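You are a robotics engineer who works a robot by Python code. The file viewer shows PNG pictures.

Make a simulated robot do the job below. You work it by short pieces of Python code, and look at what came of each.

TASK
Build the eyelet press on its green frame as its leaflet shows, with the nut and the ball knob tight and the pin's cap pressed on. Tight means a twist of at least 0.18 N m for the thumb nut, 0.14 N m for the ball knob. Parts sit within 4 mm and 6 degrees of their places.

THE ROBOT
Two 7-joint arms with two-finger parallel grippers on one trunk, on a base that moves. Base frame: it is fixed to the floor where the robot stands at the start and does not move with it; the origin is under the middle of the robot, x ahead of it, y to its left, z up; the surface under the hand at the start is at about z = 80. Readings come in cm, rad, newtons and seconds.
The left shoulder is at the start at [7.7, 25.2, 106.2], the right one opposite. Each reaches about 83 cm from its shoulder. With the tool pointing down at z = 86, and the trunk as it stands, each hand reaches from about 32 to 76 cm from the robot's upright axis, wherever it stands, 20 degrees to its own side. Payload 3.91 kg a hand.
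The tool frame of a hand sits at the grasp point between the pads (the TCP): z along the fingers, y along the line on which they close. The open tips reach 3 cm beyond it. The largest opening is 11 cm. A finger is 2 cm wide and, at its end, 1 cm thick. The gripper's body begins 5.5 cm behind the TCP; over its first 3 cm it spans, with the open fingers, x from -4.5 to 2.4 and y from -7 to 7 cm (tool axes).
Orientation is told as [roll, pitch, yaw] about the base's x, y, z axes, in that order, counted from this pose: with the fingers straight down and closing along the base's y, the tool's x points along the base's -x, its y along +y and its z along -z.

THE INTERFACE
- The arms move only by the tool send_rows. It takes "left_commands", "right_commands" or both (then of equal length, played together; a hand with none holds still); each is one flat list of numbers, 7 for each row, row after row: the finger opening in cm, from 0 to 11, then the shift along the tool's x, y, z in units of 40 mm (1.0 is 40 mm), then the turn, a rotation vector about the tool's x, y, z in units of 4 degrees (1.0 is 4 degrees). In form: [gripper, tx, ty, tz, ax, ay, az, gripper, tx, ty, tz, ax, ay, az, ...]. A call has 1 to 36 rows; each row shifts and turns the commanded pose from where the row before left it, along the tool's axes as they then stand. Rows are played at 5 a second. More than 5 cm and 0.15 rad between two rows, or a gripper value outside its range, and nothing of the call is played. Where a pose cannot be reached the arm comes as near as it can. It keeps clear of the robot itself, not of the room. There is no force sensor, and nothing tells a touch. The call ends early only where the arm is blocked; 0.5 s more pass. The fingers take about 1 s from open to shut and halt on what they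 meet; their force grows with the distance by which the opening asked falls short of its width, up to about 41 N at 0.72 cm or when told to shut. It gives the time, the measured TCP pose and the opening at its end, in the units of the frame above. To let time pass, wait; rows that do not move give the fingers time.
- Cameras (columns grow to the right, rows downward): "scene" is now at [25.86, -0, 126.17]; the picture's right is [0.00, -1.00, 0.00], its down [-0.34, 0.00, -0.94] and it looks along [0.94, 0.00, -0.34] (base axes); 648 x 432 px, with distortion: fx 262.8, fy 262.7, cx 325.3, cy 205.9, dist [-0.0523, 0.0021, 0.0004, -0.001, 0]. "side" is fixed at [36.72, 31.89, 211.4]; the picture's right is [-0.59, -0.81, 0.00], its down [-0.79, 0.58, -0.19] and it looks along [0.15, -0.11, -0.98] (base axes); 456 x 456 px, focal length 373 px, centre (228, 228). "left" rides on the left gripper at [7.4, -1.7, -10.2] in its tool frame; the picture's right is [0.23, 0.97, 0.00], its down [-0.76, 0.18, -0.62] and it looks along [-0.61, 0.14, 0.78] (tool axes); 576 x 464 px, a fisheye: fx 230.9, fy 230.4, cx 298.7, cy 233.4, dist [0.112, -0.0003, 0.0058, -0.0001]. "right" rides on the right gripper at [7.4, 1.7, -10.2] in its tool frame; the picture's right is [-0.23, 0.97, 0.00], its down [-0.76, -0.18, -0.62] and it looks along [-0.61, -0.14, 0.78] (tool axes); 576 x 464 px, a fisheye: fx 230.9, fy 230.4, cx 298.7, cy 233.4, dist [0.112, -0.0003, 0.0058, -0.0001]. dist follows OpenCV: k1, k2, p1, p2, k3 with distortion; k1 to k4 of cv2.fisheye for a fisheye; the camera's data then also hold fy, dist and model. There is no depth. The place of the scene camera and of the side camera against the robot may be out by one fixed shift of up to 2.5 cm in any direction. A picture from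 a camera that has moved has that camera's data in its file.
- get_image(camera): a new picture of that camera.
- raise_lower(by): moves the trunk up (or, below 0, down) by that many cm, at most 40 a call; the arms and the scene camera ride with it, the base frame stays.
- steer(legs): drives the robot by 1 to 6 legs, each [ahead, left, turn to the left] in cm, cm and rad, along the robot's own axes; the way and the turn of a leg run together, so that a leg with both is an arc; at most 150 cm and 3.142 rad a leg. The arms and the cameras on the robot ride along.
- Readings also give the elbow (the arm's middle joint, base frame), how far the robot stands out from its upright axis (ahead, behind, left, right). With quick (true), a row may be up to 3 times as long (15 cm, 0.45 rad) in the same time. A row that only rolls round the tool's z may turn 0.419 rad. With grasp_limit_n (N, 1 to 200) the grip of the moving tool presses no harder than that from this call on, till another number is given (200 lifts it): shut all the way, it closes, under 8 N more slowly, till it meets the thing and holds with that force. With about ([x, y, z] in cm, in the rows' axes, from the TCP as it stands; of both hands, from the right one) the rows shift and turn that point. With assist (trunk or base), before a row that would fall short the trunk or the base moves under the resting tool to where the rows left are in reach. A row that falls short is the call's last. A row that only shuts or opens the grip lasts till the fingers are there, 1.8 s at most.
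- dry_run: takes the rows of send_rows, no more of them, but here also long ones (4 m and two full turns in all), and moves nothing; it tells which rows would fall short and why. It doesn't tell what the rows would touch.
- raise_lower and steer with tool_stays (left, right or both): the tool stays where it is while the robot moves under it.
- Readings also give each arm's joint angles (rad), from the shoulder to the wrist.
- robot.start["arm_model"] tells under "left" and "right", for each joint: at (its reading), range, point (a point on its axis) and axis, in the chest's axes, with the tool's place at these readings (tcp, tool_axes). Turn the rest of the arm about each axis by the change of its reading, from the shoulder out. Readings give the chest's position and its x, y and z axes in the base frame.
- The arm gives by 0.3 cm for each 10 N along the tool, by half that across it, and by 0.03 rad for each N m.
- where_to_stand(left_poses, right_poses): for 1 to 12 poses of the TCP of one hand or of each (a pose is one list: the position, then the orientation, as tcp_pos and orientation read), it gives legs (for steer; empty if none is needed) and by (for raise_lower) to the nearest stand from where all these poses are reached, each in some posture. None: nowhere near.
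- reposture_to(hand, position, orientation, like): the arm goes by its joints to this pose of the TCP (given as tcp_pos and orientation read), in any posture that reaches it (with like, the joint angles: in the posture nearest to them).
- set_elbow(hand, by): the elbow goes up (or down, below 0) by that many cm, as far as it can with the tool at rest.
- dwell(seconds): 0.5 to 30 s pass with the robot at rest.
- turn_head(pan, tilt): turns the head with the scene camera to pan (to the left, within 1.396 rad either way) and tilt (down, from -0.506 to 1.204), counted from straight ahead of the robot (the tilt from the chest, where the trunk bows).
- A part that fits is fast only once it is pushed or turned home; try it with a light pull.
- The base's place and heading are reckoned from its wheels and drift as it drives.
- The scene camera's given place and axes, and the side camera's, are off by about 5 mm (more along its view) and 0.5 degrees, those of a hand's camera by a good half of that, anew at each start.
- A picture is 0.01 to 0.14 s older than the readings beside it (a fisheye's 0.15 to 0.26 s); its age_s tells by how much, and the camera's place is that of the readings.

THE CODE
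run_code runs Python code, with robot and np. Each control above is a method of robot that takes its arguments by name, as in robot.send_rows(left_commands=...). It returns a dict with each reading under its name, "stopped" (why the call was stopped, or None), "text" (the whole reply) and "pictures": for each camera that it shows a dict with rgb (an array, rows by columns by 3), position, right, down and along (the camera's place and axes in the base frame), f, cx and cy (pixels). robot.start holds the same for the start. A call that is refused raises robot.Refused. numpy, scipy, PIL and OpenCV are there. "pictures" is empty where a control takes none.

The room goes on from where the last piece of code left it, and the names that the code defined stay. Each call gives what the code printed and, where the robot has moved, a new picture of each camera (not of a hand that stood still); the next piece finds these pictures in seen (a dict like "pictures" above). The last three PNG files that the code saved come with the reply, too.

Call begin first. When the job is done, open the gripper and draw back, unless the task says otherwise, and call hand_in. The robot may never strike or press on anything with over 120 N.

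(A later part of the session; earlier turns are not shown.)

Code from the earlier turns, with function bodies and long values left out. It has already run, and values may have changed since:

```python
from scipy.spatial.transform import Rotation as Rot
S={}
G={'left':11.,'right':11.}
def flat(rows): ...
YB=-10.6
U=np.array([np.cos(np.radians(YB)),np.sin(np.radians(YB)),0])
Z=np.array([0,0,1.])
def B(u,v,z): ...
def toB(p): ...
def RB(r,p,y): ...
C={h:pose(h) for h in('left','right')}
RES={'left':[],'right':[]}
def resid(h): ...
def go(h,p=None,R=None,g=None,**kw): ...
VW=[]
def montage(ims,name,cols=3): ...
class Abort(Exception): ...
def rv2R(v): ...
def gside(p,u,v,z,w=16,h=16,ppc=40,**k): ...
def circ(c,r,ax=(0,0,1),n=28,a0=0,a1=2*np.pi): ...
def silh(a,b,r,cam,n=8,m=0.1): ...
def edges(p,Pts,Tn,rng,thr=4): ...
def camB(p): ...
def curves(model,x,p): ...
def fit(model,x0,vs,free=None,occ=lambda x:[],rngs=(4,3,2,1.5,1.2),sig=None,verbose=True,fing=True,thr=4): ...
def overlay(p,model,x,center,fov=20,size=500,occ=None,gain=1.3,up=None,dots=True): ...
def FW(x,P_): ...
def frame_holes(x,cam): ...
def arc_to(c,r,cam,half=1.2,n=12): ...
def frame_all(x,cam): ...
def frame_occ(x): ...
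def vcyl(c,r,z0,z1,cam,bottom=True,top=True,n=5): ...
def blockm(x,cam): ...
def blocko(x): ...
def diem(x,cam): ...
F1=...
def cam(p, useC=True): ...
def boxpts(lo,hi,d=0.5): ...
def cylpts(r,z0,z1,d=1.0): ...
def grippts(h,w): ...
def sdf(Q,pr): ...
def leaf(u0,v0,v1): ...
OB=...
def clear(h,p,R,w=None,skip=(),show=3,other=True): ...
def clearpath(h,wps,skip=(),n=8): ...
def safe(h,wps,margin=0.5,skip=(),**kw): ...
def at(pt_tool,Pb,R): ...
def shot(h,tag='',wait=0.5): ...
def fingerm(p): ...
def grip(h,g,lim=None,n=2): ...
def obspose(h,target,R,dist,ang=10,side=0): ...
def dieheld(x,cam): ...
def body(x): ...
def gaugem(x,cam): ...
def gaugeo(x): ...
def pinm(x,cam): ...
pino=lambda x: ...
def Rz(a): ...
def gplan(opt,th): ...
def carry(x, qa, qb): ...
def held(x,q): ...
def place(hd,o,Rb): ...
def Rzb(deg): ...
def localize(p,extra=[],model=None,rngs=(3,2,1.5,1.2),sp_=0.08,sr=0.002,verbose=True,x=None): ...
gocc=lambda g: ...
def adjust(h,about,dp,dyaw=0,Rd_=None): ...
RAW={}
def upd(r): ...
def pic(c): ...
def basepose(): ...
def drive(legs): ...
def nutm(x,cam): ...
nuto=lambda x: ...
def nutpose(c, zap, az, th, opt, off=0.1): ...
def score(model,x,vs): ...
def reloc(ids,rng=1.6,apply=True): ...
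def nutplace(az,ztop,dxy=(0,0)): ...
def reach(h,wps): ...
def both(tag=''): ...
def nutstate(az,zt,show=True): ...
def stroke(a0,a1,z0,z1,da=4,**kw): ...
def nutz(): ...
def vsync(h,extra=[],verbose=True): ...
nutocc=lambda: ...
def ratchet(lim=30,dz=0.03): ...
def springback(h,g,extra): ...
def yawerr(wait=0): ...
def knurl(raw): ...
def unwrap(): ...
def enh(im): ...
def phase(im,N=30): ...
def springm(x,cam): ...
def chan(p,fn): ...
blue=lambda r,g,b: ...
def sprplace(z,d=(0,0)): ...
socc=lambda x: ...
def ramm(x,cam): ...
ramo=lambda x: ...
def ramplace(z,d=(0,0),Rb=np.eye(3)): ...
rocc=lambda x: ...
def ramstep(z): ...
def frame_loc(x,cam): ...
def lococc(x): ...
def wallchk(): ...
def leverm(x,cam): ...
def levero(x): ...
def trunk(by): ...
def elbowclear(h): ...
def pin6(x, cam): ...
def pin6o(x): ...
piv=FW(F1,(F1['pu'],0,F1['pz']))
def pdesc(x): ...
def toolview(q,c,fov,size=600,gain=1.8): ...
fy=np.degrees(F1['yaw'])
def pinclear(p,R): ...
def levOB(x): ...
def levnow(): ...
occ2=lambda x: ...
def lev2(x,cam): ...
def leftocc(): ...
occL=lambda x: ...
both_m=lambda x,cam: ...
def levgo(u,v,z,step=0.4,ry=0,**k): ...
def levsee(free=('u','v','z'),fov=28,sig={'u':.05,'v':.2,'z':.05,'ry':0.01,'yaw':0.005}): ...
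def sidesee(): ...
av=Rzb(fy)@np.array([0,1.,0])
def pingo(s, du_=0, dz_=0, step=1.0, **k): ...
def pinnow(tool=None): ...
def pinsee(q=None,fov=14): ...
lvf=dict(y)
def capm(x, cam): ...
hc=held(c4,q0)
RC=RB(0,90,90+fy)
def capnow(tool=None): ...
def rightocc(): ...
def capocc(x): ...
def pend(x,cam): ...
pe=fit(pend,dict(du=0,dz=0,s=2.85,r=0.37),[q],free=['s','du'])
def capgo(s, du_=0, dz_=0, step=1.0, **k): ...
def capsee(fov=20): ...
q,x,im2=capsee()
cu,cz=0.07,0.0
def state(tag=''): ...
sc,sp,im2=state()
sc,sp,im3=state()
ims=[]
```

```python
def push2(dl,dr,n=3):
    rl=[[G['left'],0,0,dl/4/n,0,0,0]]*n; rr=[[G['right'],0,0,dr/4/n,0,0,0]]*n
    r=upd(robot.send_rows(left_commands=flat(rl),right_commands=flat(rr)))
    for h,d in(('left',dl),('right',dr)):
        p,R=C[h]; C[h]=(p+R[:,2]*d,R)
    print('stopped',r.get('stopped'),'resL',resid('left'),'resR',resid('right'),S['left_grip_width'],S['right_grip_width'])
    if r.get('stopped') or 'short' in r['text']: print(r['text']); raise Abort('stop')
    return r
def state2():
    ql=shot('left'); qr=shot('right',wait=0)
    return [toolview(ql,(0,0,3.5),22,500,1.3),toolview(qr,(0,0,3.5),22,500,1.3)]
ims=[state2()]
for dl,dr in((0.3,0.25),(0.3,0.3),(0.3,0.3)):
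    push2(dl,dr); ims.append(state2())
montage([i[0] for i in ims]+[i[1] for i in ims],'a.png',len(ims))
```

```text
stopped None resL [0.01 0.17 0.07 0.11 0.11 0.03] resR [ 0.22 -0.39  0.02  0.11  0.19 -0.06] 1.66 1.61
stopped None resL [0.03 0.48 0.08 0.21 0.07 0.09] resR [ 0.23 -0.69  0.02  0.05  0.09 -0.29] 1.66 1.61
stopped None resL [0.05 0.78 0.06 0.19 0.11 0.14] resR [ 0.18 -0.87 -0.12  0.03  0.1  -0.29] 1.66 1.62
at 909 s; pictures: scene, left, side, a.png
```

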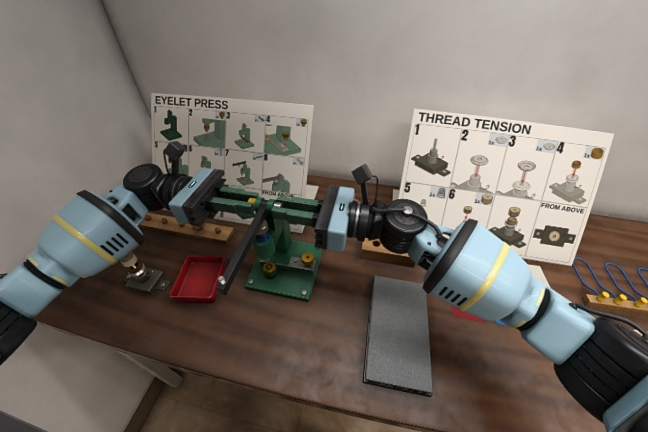

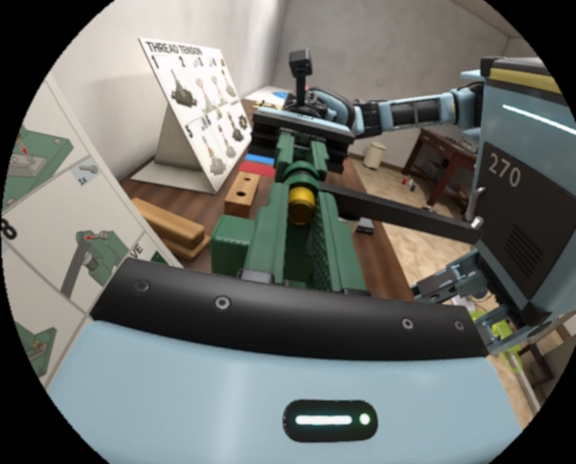

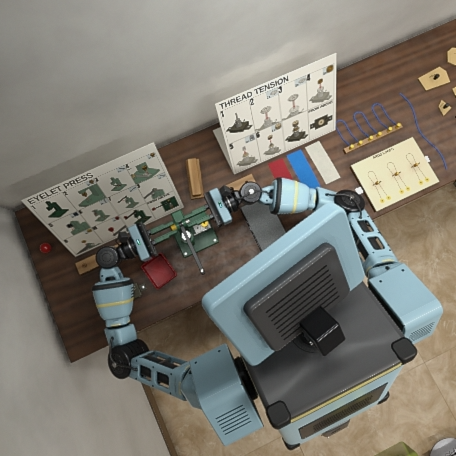

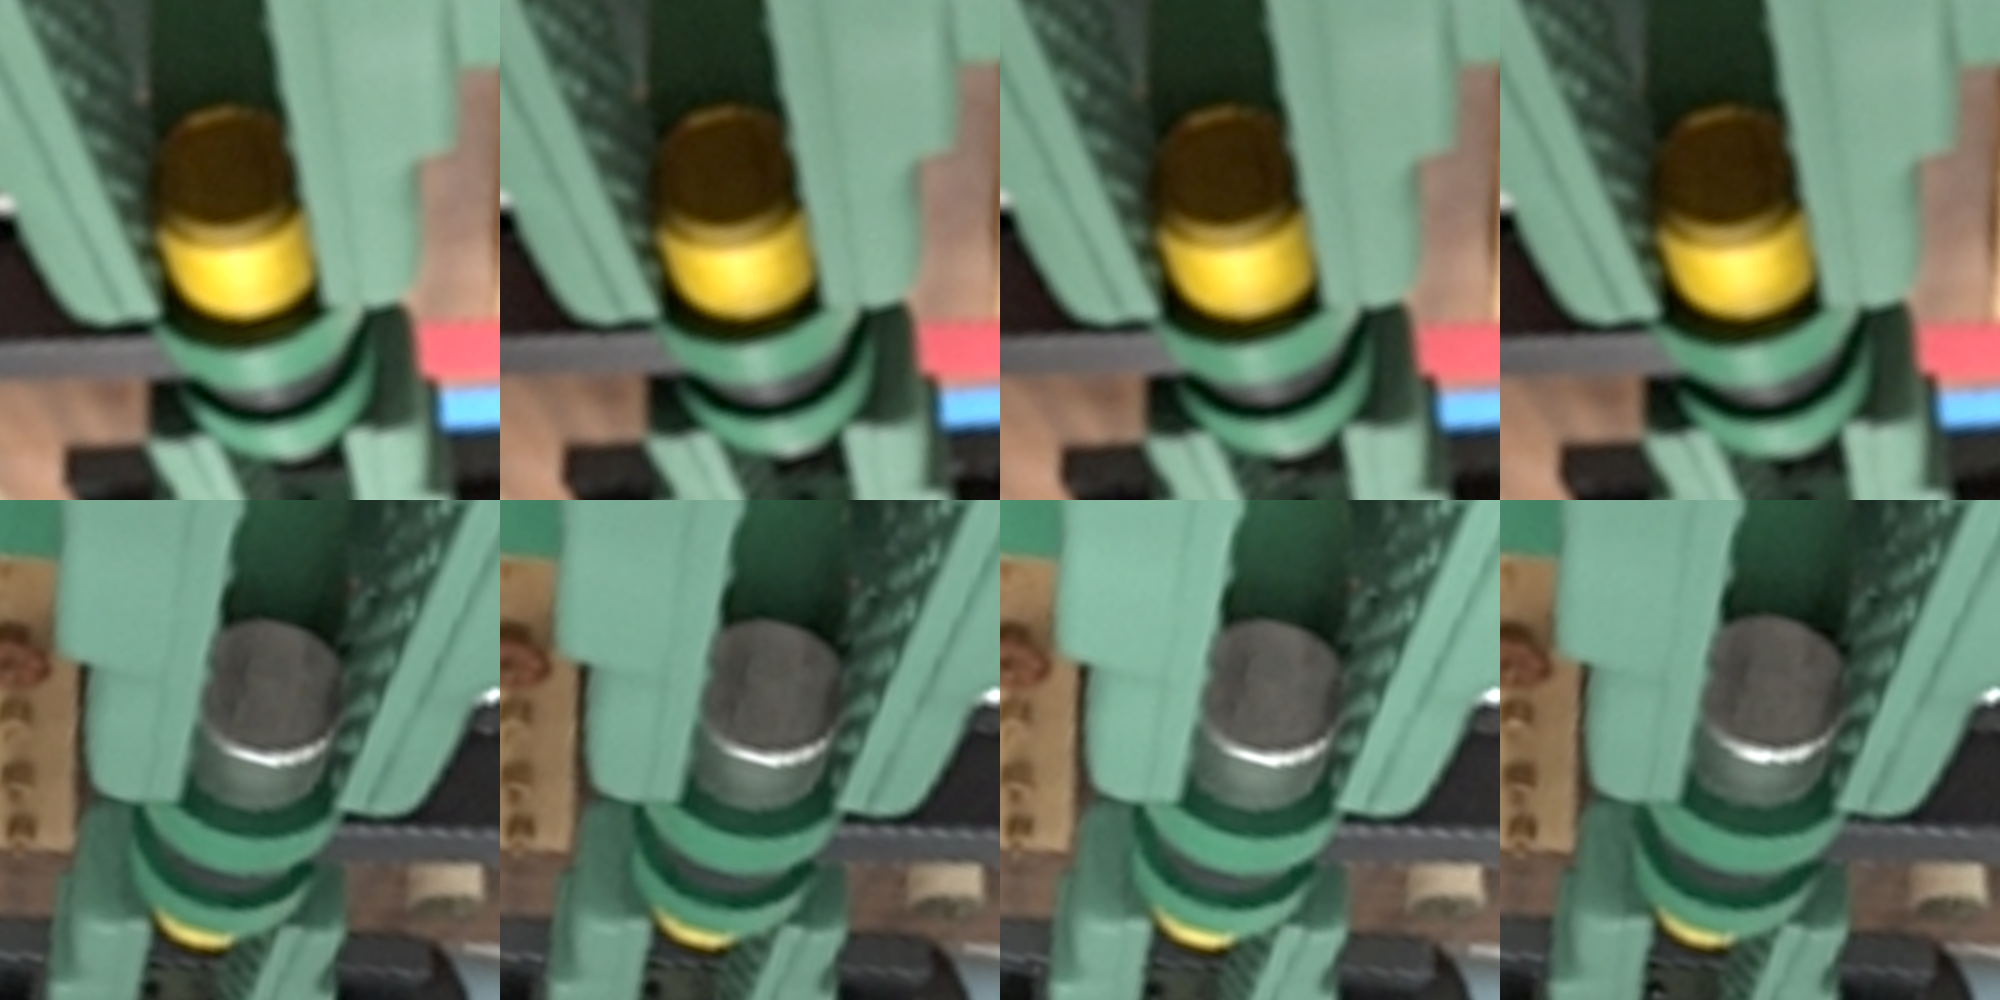

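```python
push2(-0.85,-0.8,n=4); ims=[state2()]
push2(-0.2,0,n=2); ims.append(state2()); print(resid('left'))
push2(-0.15,0,n=2); ims.append(state2()); print(resid('left'))
montage([i[0] for i in ims]+[i[1] for i in ims],'a.png',len(ims))
```

```text
stopped None resL [-0.02  0.05  0.03 -0.13  0.09 -0.07] resR [ 0.16 -0.03 -0.09 -0.19  0.11 -0.28] 1.66 1.61
stopped None resL [-0.02 -0.15  0.03 -0.06  0.08  0.04] resR [ 0.16 -0.03 -0.08 -0.22  0.16 -0.22] 1.66 1.61
[-0.02 -0.14  0.04 -0.04  0.09 -0.13]
stopped None resL [-0.01 -0.29  0.02 -0.14  0.07 -0.42] resR [ 0.16 -0.03 -0.08 -0.24  0.13 -0.22] 1.66 1.61
[-0.01 -0.29  0.02 -0.2   0.09 -0.13]
at 913 s; pictures: scene, right, left, side, a.png
```

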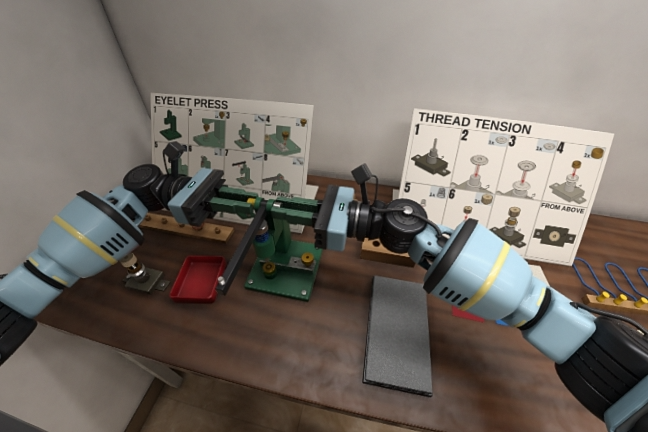

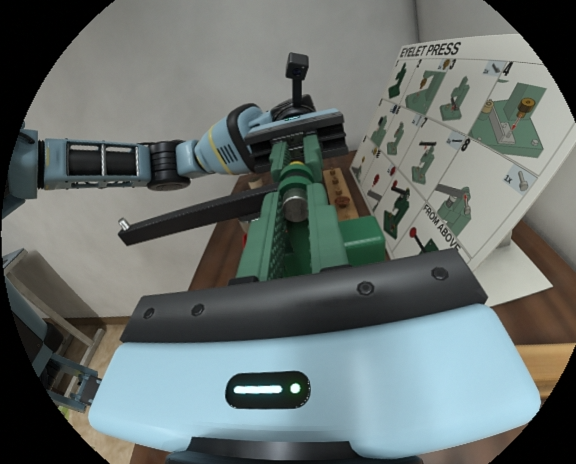

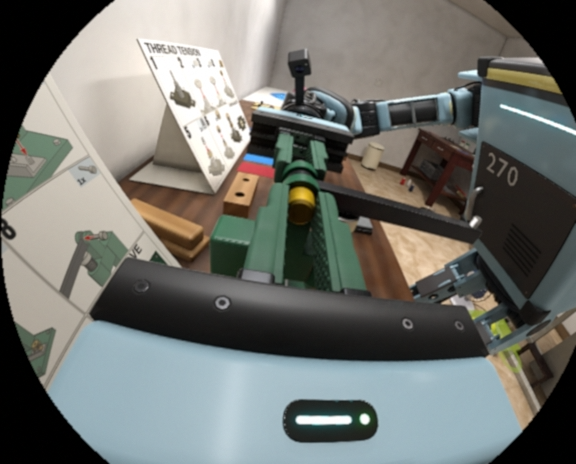

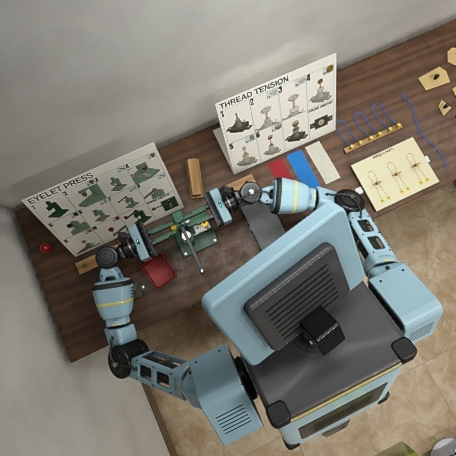

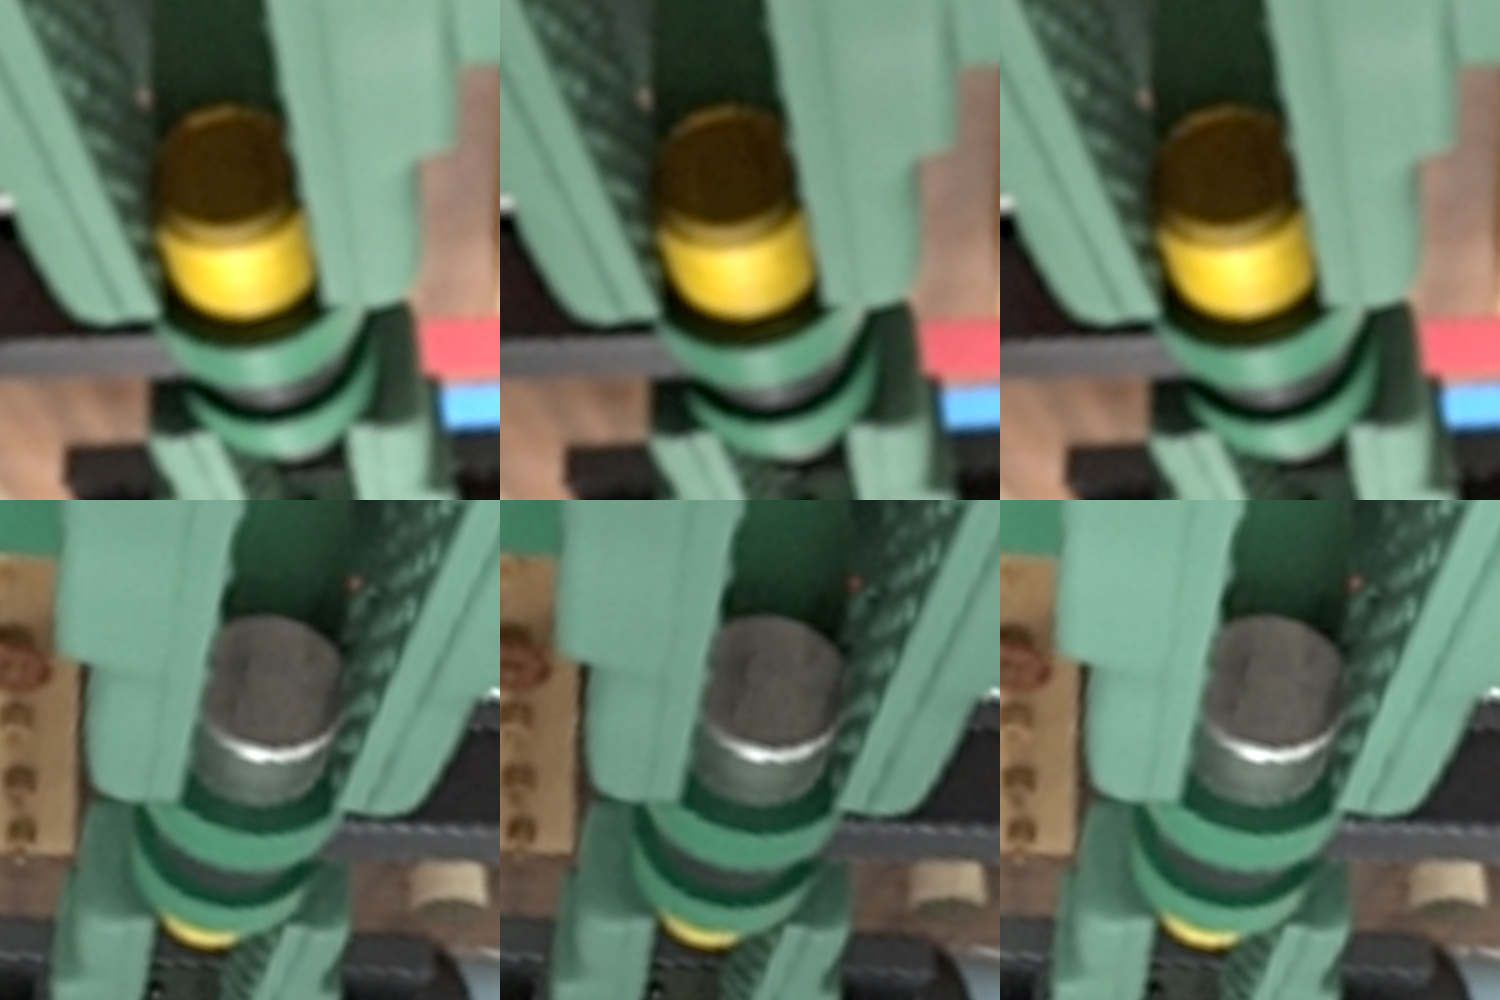

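```python
push2(-0.17,0,n=2); ims=[state2()]; e=resid('left'); print(e)
push2(0.5,0,n=3); ims.append(state2())
push2(0.5,0.5,n=3); ims.append(state2())
push2(-0.5,-0.5,n=3); ims.append(state2())
montage([i[0] for i in ims]+[i[1] for i in ims],'a.png',len(ims))
```

```text
stopped None resL [-0.07 -0.02  0.06 -0.06  0.09 -0.19] resR [ 0.17 -0.03 -0.08 -0.14  0.17 -0.11] 1.66 1.61
[-0.06 -0.01  0.06 -0.11  0.12 -0.19]
stopped None resL [-0.09  0.02  0.07 -0.16  0.03 -0.07] resR [ 0.17 -0.04 -0.08 -0.23  0.15 -0.17] 1.66 1.61
stopped None resL [ 0.09  0.37  0.09  0.04  0.1  -0.03] resR [ 0.17 -0.53 -0.09 -0.04  0.09 -0.34] 1.66 1.61
stopped None resL [ 0.1  -0.03  0.06 -0.21  0.06 -0.25] resR [ 0.17 -0.03 -0.1  -0.2   0.1  -0.28] 1.66 1.61
at 918 s; pictures: scene, left, side, a.png
```

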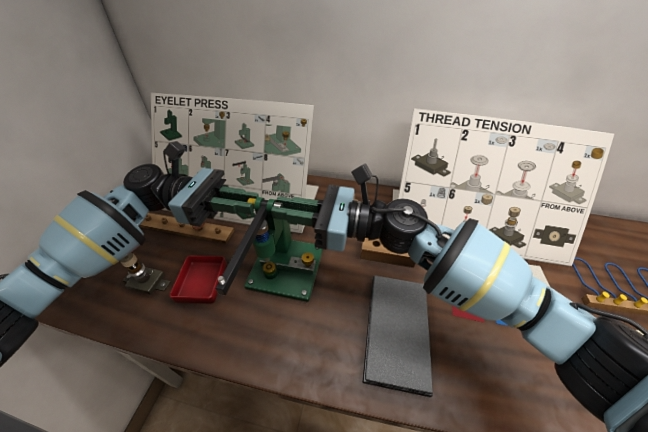

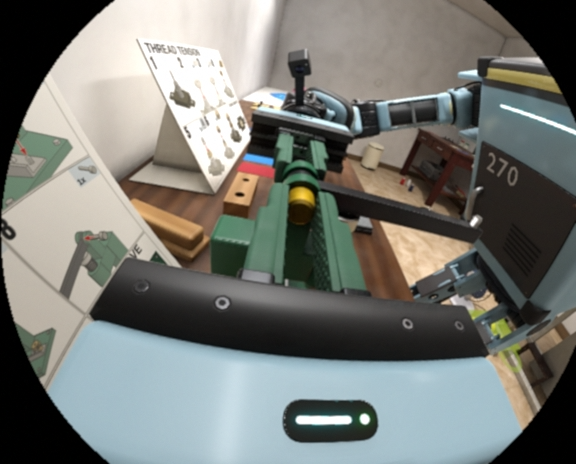

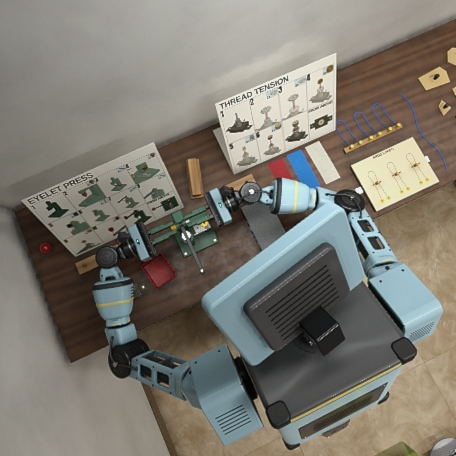

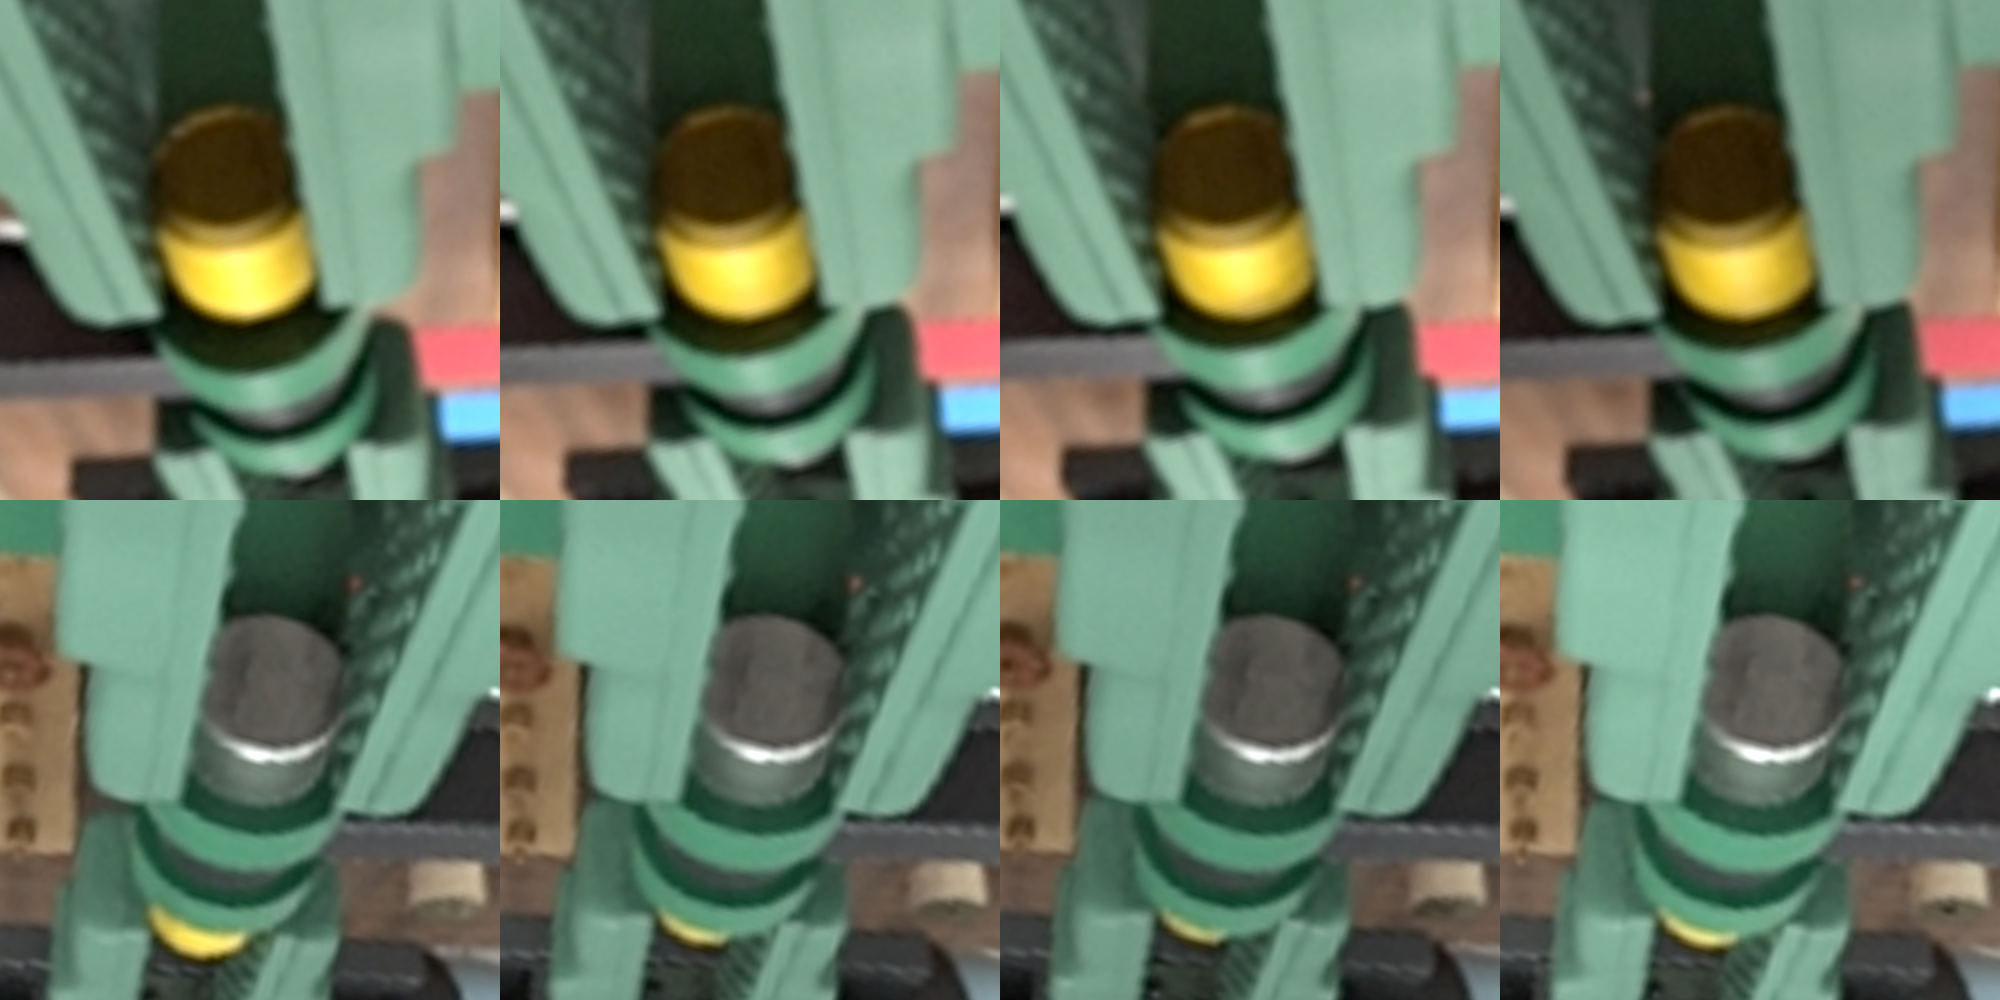

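```python
push2(0.9,0.8,n=5); ims=[state2()]
push2(-0.85,-0.8,n=4); upd(robot.dwell(seconds=0.5)); print('neutral',resid('left'))
for d in(-0.15,-0.15):
    push2(d,0,n=2); upd(robot.dwell(seconds=0.5)); print('  held',toB(S['left_tcp_pos']),resid('left')[1])
ims.append(state2())
push2(0.3,0,n=2); push2(0.85,0.8,n=5); push2(-0.85,-0.8,n=4); ims.append(state2())
grip('left',2.3); grip('left',3.0); print('open',toB(S['left_tcp_pos']),resid('left')[1])
for d in(-0.15,-0.15,-0.15):
    push2(d,0,n=2); upd(robot.dwell(seconds=0.5)); print('  free',toB(S['left_tcp_pos']),resid('left')[1])
ims.append(state2())
montage([i[0] for i in ims]+[i[1] for i in ims],'a.png',len(ims))
```

```text
stopped None resL [0.09 0.87 0.09 0.07 0.08 0.14] resR [ 0.18 -0.82 -0.1  -0.01  0.04 -0.11] 1.66 1.61
stopped None resL [ 0.07 -0.01  0.08 -0.03  0.16 -0.08] resR [ 0.17 -0.05 -0.11  0.07  0.07 -0.23] 1.66 1.61
neutral [ 0.08 -0.03  0.06  0.03  0.1  -0.08]
stopped None resL [ 0.06 -0.13  0.05  0.04  0.09 -0.03] resR [ 0.17 -0.02 -0.16  0.12  0.1  -0.18] 1.66 1.61
  held [56.96 45.28 97.68] -0.12220929594088033
stopped None resL [ 0.05 -0.27  0.07  0.01  0.05 -0.03] resR [ 0.16 -0.02 -0.14  0.12  0.1  -0.12] 1.66 1.61
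  held [56.97 45.27 97.68] -0.28003442531525763
stopped None resL [ 0.06  0.02  0.08  0.01  0.04 -0.08] resR [ 0.16 -0.02 -0.13  0.26  0.2  -0.23] 1.66 1.61
stopped None resL [0.08 0.86 0.08 0.13 0.09 0.14] resR [ 0.19 -0.82 -0.14  0.12  0.1  -0.12] 1.66 1.61
stopped None resL [ 0.09  0.02  0.07  0.03  0.1  -0.14] resR [ 0.18 -0.02 -0.13  0.07  0.08 -0.4 ] 1.66 1.61
left grip 2.26 res [ 0.02 -0.01 -0.    0.02  0.04 -0.14]
left grip 2.98 res [ 0.02 -0.04  0.01  0.05  0.09  0.09]
open [56.92 45.21 97.62] -0.040899221347857465
stopped None resL [ 0.03 -0.1   0.03  0.02  0.04  0.03] resR [ 0.13  0.08 -0.06  0.21  0.18 -0.  ] 2.98 1.61
  free [56.94 45.3  97.64] -0.10457490974178797
stopped None resL [ 0.02 -0.11  0.04  0.02  0.04 -0.03] resR [ 0.12  0.07 -0.06  0.16  0.14 -0.18] 2.98 1.61
  free [56.91 45.44 97.65] -0.11732006661641532
stopped None resL [-0.18  0.1   0.13  0.03  0.04  0.03] resR [ 0.12  0.07 -0.06  0.16  0.14 -0.  ] 2.98 1.61
  free [56.73 45.81 97.72] 0.1031270512529577
at 933 s; pictures: scene, right, left, side, a.png
```

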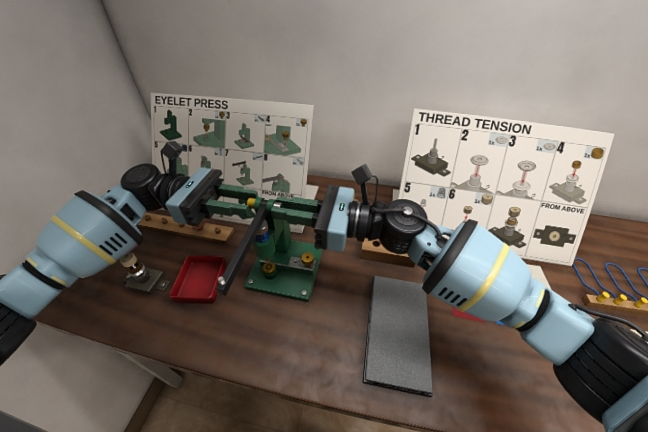

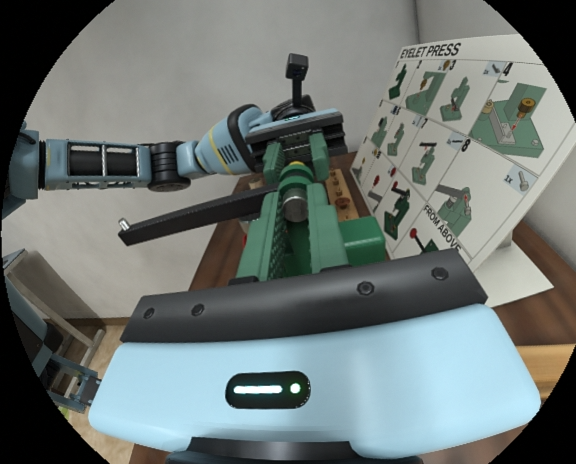

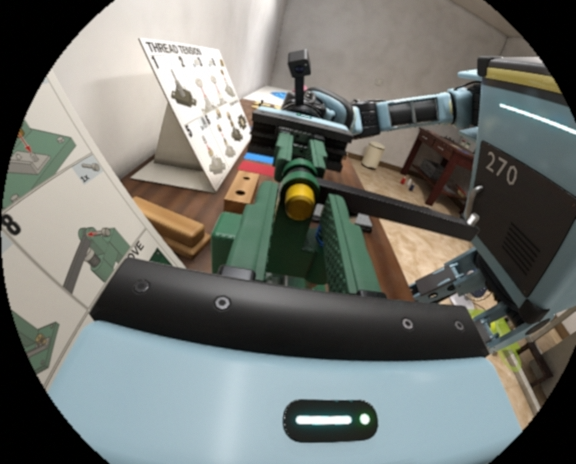

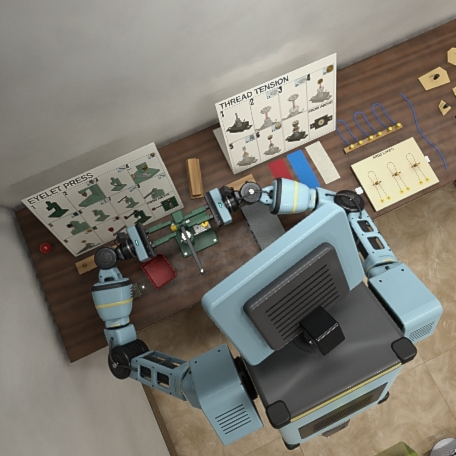

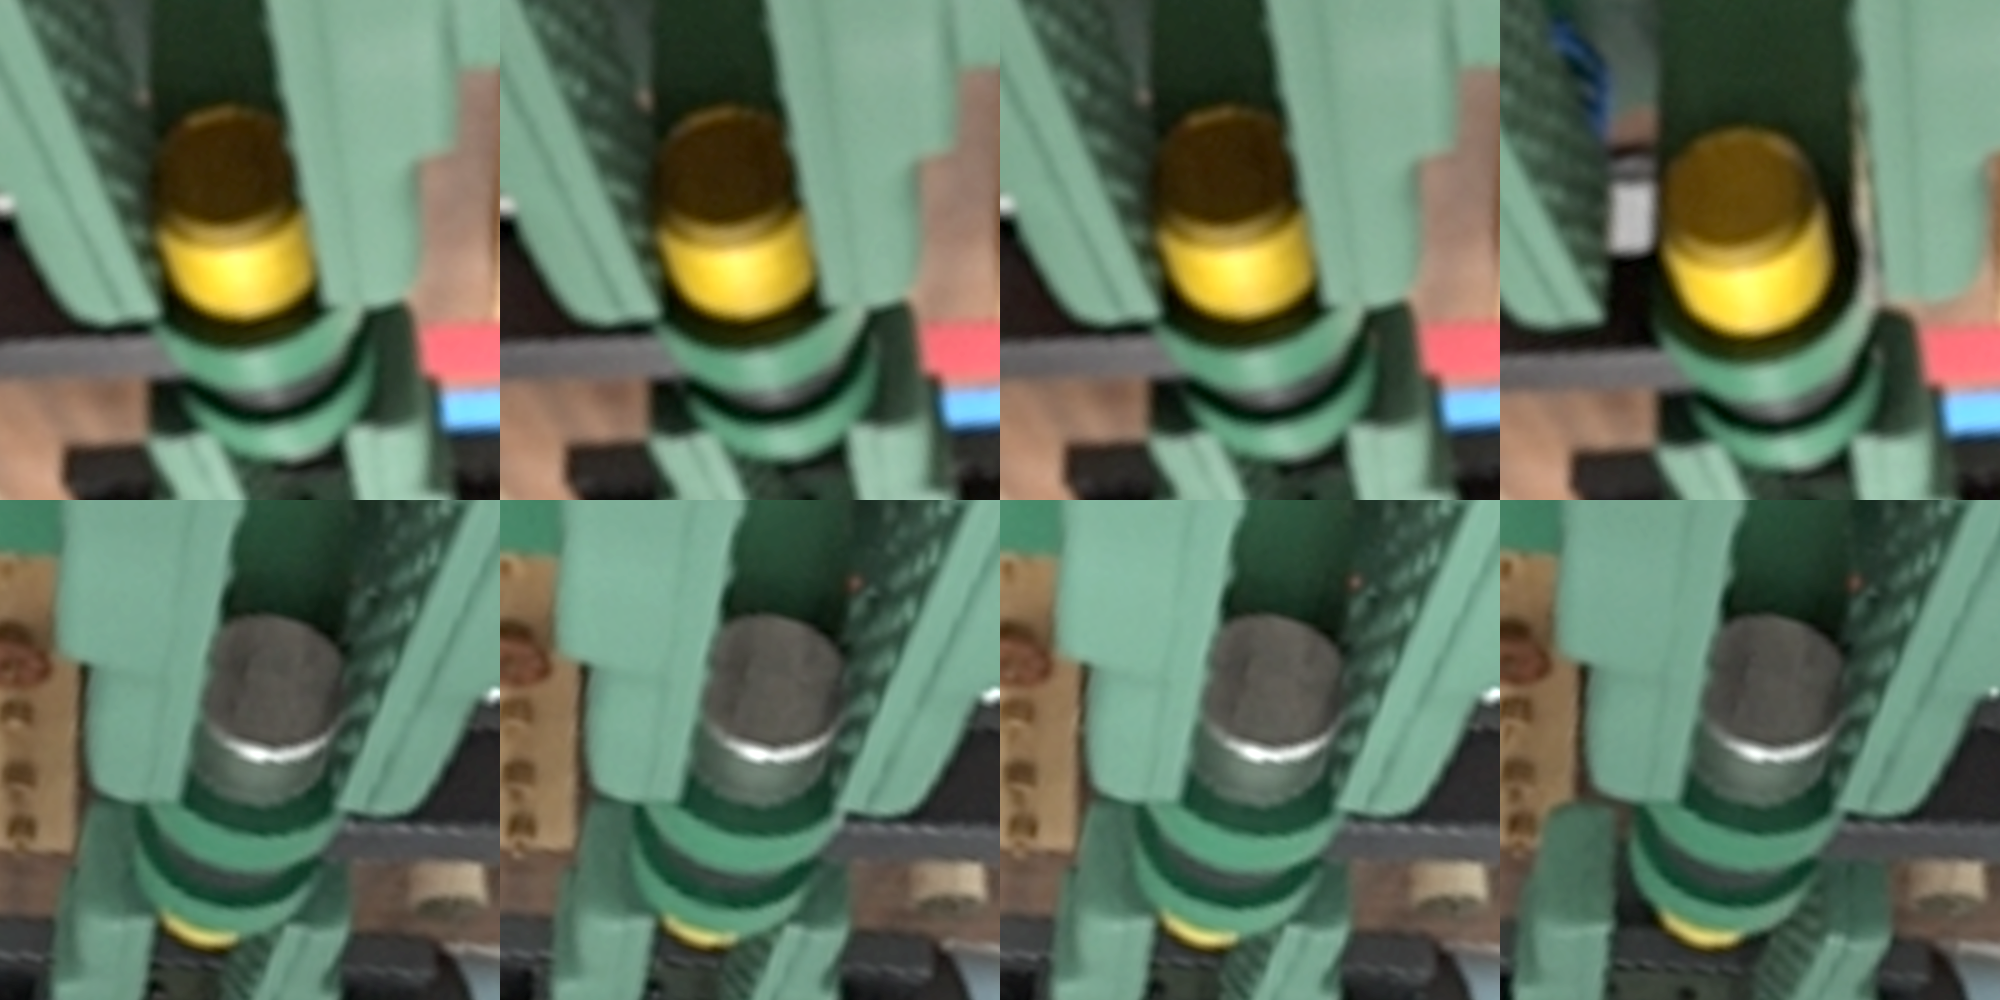

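```python
grip('right',2.2); grip('right',3.2)
p,R=C['right']; go('right',p-R[:,2]*6,step=1.5)
p,R=C['left']; go('left',p-R[:,2]*4,step=1.5)
OB['pin']=('cyl',tuple(piv-av*2.9),tuple(piv+av*3.2),0.92)
exo=levero(lvf)+[OB['pin']]
vsync('right',exo); vsync('left',exo)
safe('left',[(B(54,53,103),RB(0,70,90),3.5)],margin=1.0,step=2.5); wallchk()
safe('right',[(B(58,29.5,99),RB(0,50,-90),3.2),(B(56.5,32.5,101),RB(0,8,-90),3.2)],margin=1.5,step=2.5)
qr,ql=both(); qr=localize(qr,exo); ql=localize(ql,exo)
def pincap(x,cam):
    c=piv; return [silh(c+av*x['h0'],c+av*x['h1'],0.88,cam,4,.2),circ(c+av*x['h0'],0.88,av,20),circ(c+av*x['h1'],0.88,av,20),silh(c+av*x['c0'],c+av*x['c1'],0.9,cam,4,.2),circ(c+av*x['c0'],0.9,av,20),circ(c+av*x['c1'],0.9,av,20)]
pc=dict(h0=-2.82,h1=-1.66,c0=1.68,c1=3.15)
montage([overlay(qr,None,pc,tuple(piv),fov=35,size=700,gain=1.6,up=U),overlay(qr,pincap,pc,tuple(piv),fov=35,size=700,gain=1.6,up=U),overlay(ql,None,pc,tuple(piv),fov=20,size=700,gain=1.4)],'a.png')
```

```text
right grip 2.66 res [ 0.14 -0.01 -0.23  0.31  0.24 -0.23]
right grip 3.19 res [ 0.12  0.   -0.22  0.31  0.24 -0.18]
right B [56.67 29.73 97.54] res [ 0.15  0.11 -0.15  0.2   0.18 -0.18] w 3.19 q [ 1.47  0.41 -1.18  1.53 -0.67  0.58 -1.41] t 936.3
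left B [56.81 49.67 97.82] res [-0.13 -0.04  0.21  0.02  0.04  0.14] w 2.98 q [ 1.11  0.85 -0.5   1.4   2.52 -1.39  1.7 ] t 937.8
vsync right [ 0.21  0.05 -0.14] [ 0.22  0.2  -0.09] loc-meas [ 0.   -0.06  0.08]
vsync left [-0.04  0.02  0.22] [ 0.15  0.13 -0.06] loc-meas [ 0.14  0.05 -0.01]
clear [(3.72, 'finger', 'pin')]
left B [ 53.91  52.82 102.81] res [-0.09 -0.18 -0.19  0.1  -0.16 -0.21] w 3.51 q [ 1.24  1.08 -0.56  1.6   2.37 -1.4   1.92] t 939.9
   left extent V 84.3 elbow [ 24.28  76.6  102.31]
clear [(4.62, 'finger', 'pin'), (3.5, 'finger', 'pin')]
right B [ 56.28  32.43 101.13] res [-0.22 -0.07  0.13 -0.32  0.06 -0.09] w 3.19 q [ 2.46 -0.1  -1.98  1.18 -0.95  1.23 -0.46] t 942.9
loc 379 [-0.07 -0.05  0.19] [-0.11 -0.08  0.01] n 176 med 0.31
loc 380 [-0.08  0.12  0.  ] [-0.   -0.19 -0.03] n 213 med 0.27
at 943 s; pictures: scene, right, left, side
```

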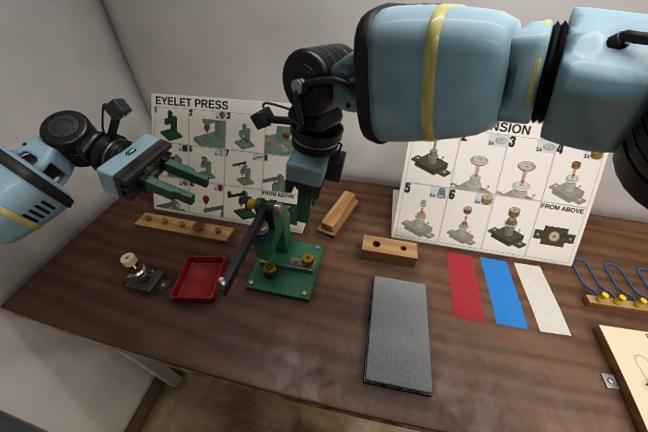

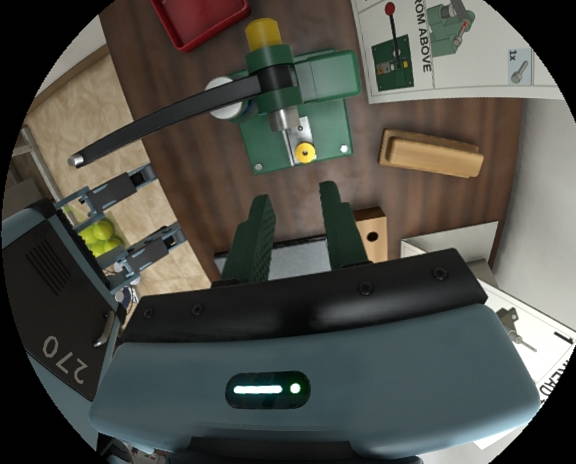

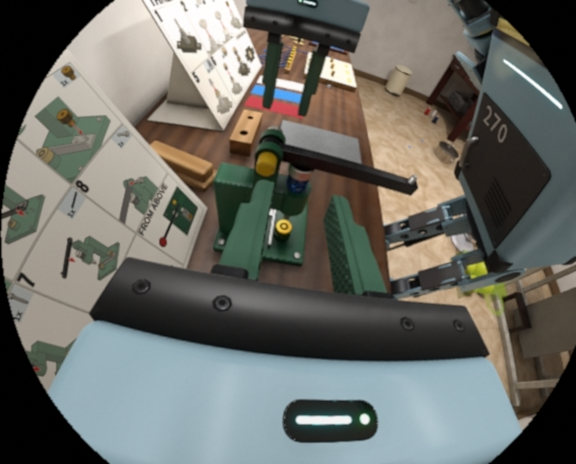

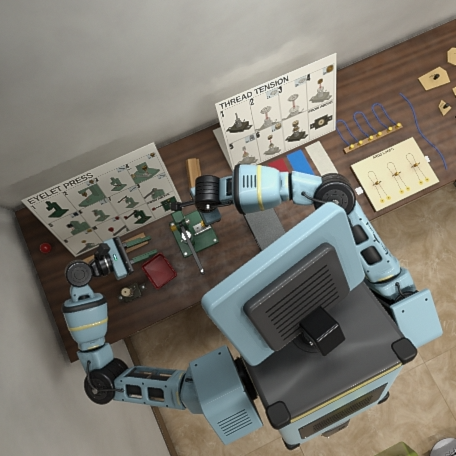

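```python
montage([overlay(qr,None,pc,tuple(piv),fov=35,size=640,gain=1.6,up=U),overlay(qr,pincap,pc,tuple(piv),fov=35,size=640,gain=1.6,up=U),overlay(ql,None,pc,tuple(piv),fov=20,size=640,gain=1.4)],'a.png')
print(camB(qr))
```

```text
[ 58.18  38.38 112.39]
at 943 s; pictures: a.png
```

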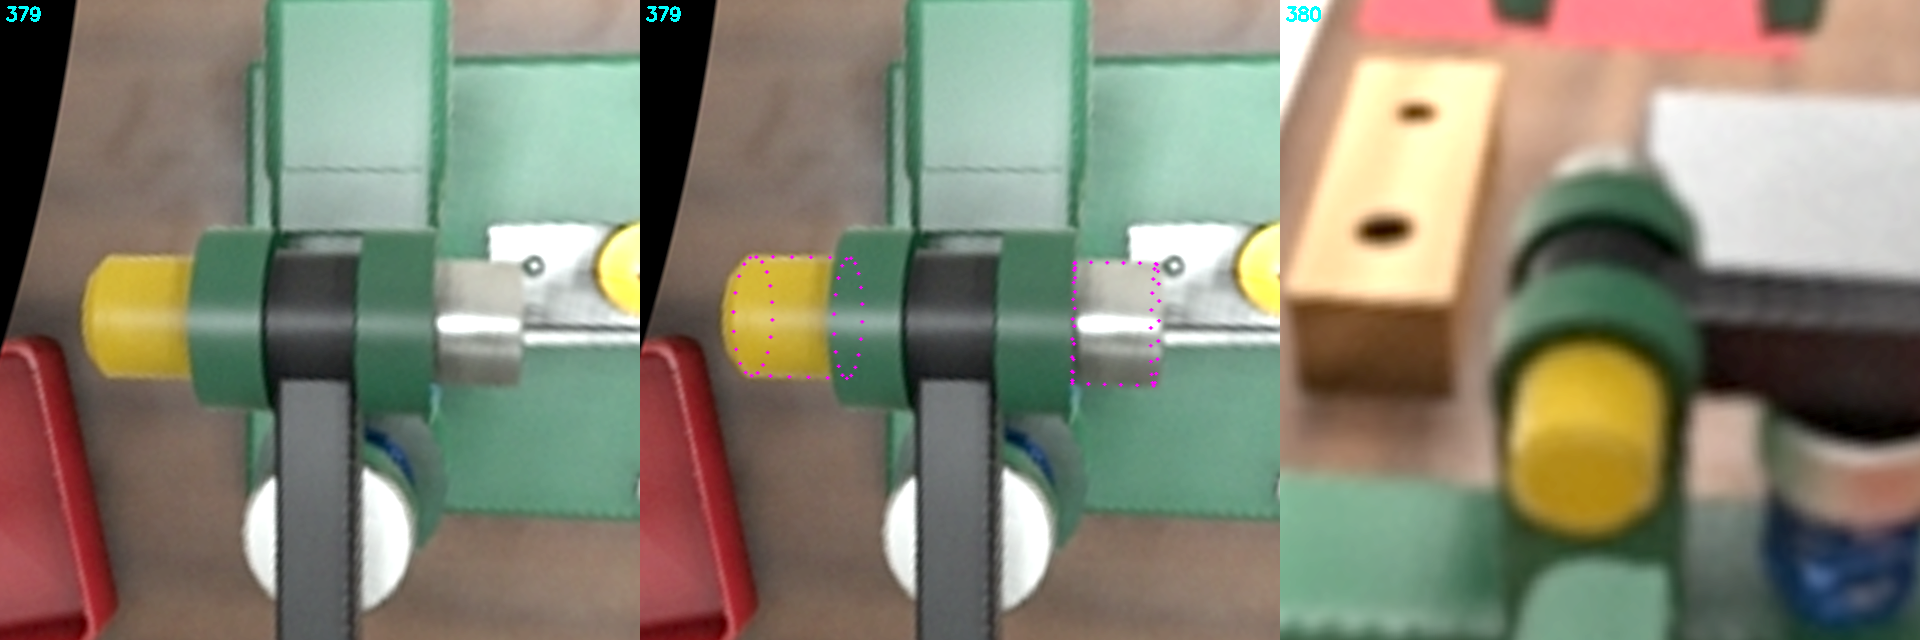

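```python
safe('left',[(B(52,62,105),RB(0,35,50),4.5),(B(54,72,104),RB(0,0,0),4.5)],margin=1.0,step=2.5); wallchk()
safe('right',[(B(56.5,32.5,104),RB(0,8,-90),3.2),(B(56.0,36.2,104),RB(0,8,-90),3.2)],margin=1.5,step=2.5)
qr,ql=both(); qr=localize(qr,exo)
montage([overlay(qr,None,pc,tuple(piv),fov=28,size=640,gain=1.6,up=U),overlay(ql,None,pc,(74,88,82),fov=28,size=640,gain=1.6,up=Z)],'a.png',2)
print(camB(qr)); print(RAW['stands out'], toB(basepose()[0]), np.degrees(basepose()[1])-YB)
def ori(R):
    R0=np.diag([-1.,1,-1]); return list(Rot.from_matrix(R@R0.T).as_euler('xyz'))
print(ori(C['left'][1]),S['left_orientation'])
r=robot.where_to_stand(left_poses=[list(B(74,88,z))+ori(RB(0,0,0)) for z in(82.5,95)]); print(r['text'])
```

```text
clear [(8.44, 'finger', 'pin'), (13.81, 'finger', 'tens')]
left B [ 53.9   71.98 103.84] res [-0.1  -0.02 -0.16 -0.23  0.06 -0.25] w 4.51 q [ 2.18  1.23 -1.44  1.52  1.61 -1.83  0.31] t 947.3
   left extent V 84.9 elbow [ 24.47  78.15 114.86]
clear [(3.53, 'finger', 'pin'), (2.52, 'finger', 'forktop')]
right B [ 55.88  36.2  104.07] res [-0.12 -0.    0.07 -0.21  0.06 -0.09] w 3.19 q [ 2.33 -0.18 -1.71  1.01 -1.18  1.44 -0.4 ] t 949.0
loc 381 [-0.04 -0.1   0.11] [-0.03 -0.03 -0.03] n 189 med 0.23
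[ 57.78  42.06 115.29]
[57.4, 29.1, 61.8, 31.6] [ 4.24 23.09  0.  ] [[66.84 21.56 10.6 ]
 [-0.36 66.84 10.6 ]
 [10.6  10.6  67.9 ]]
[np.float64(0.0), np.float64(0.0), np.float64(-0.18500490071139894)] [-0.001999999999999988, 0.002000000000000224, -0.18443992457228758]
legs: [[22.5, 15.0, 0.0]]
by: 0.0
at 950 s; pictures: scene, right, left, side, a.png
```

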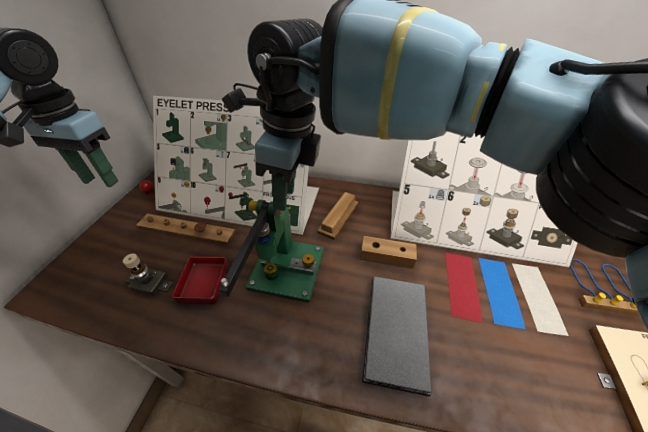

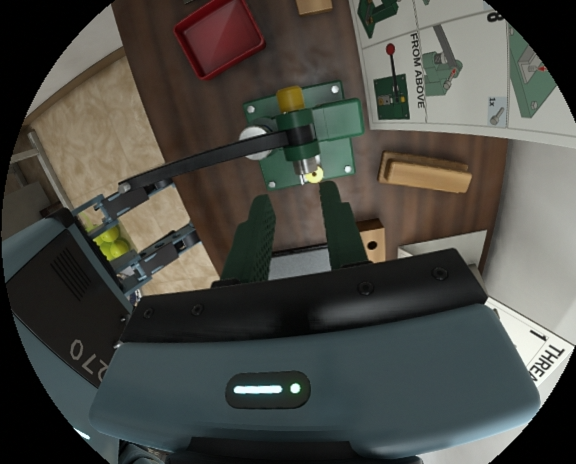

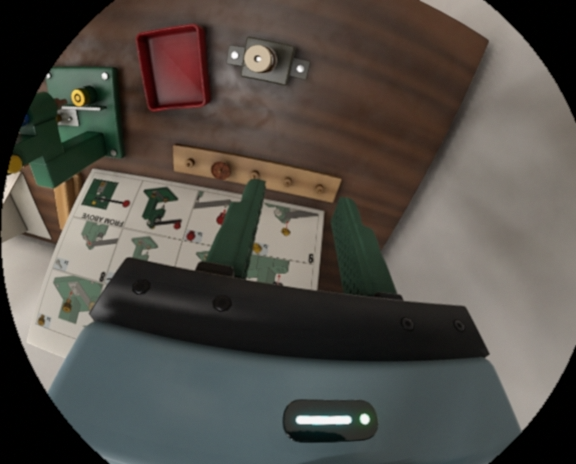

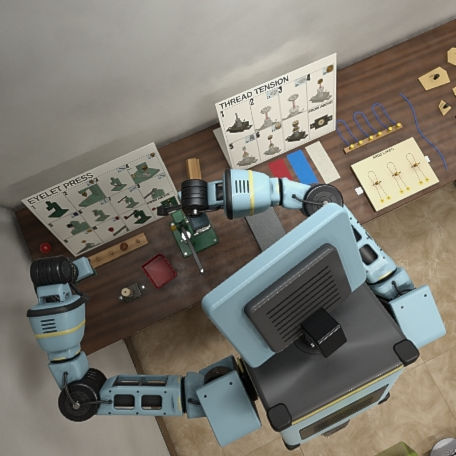

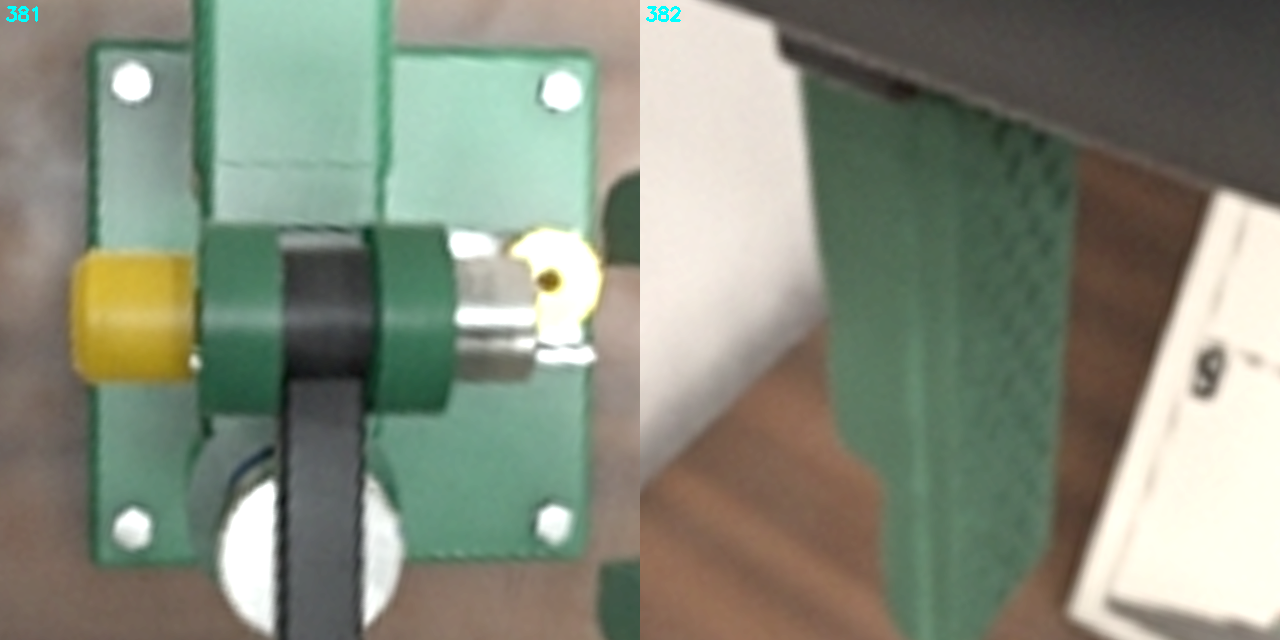

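```python
print(toB(np.array(S['chest position'])) if 'chest position' in S else S.keys())
print({k:RAW[k] for k in RAW if 'chest' in k or 'trunk' in k})
v380=cam(VW[380]); v379=cam(VW[379]); v334=cam(VW[334]); v297=cam(VW[297])
montage([gside(v297,25,23.1,95,60,70,12),gside(v380,25,23.1,95,60,70,12)],'a.png',2)
print(camB(v297),camB(v380))
```

```text
[  8.81  22.6  114.39]
{'trunk travel left (down, up)': [-39.9, 11.6], 'chest position': [12.82, 20.59, 114.39], 'chest axes': [[0.8729, -0.1817, -0.4529], [0.2038, 0.979, 0.0], [0.4434, -0.0923, 0.8916]]}
[56.84 18.35 97.81] [ 55.69  59.32 113.  ]
at 950 s; pictures: a.png
```

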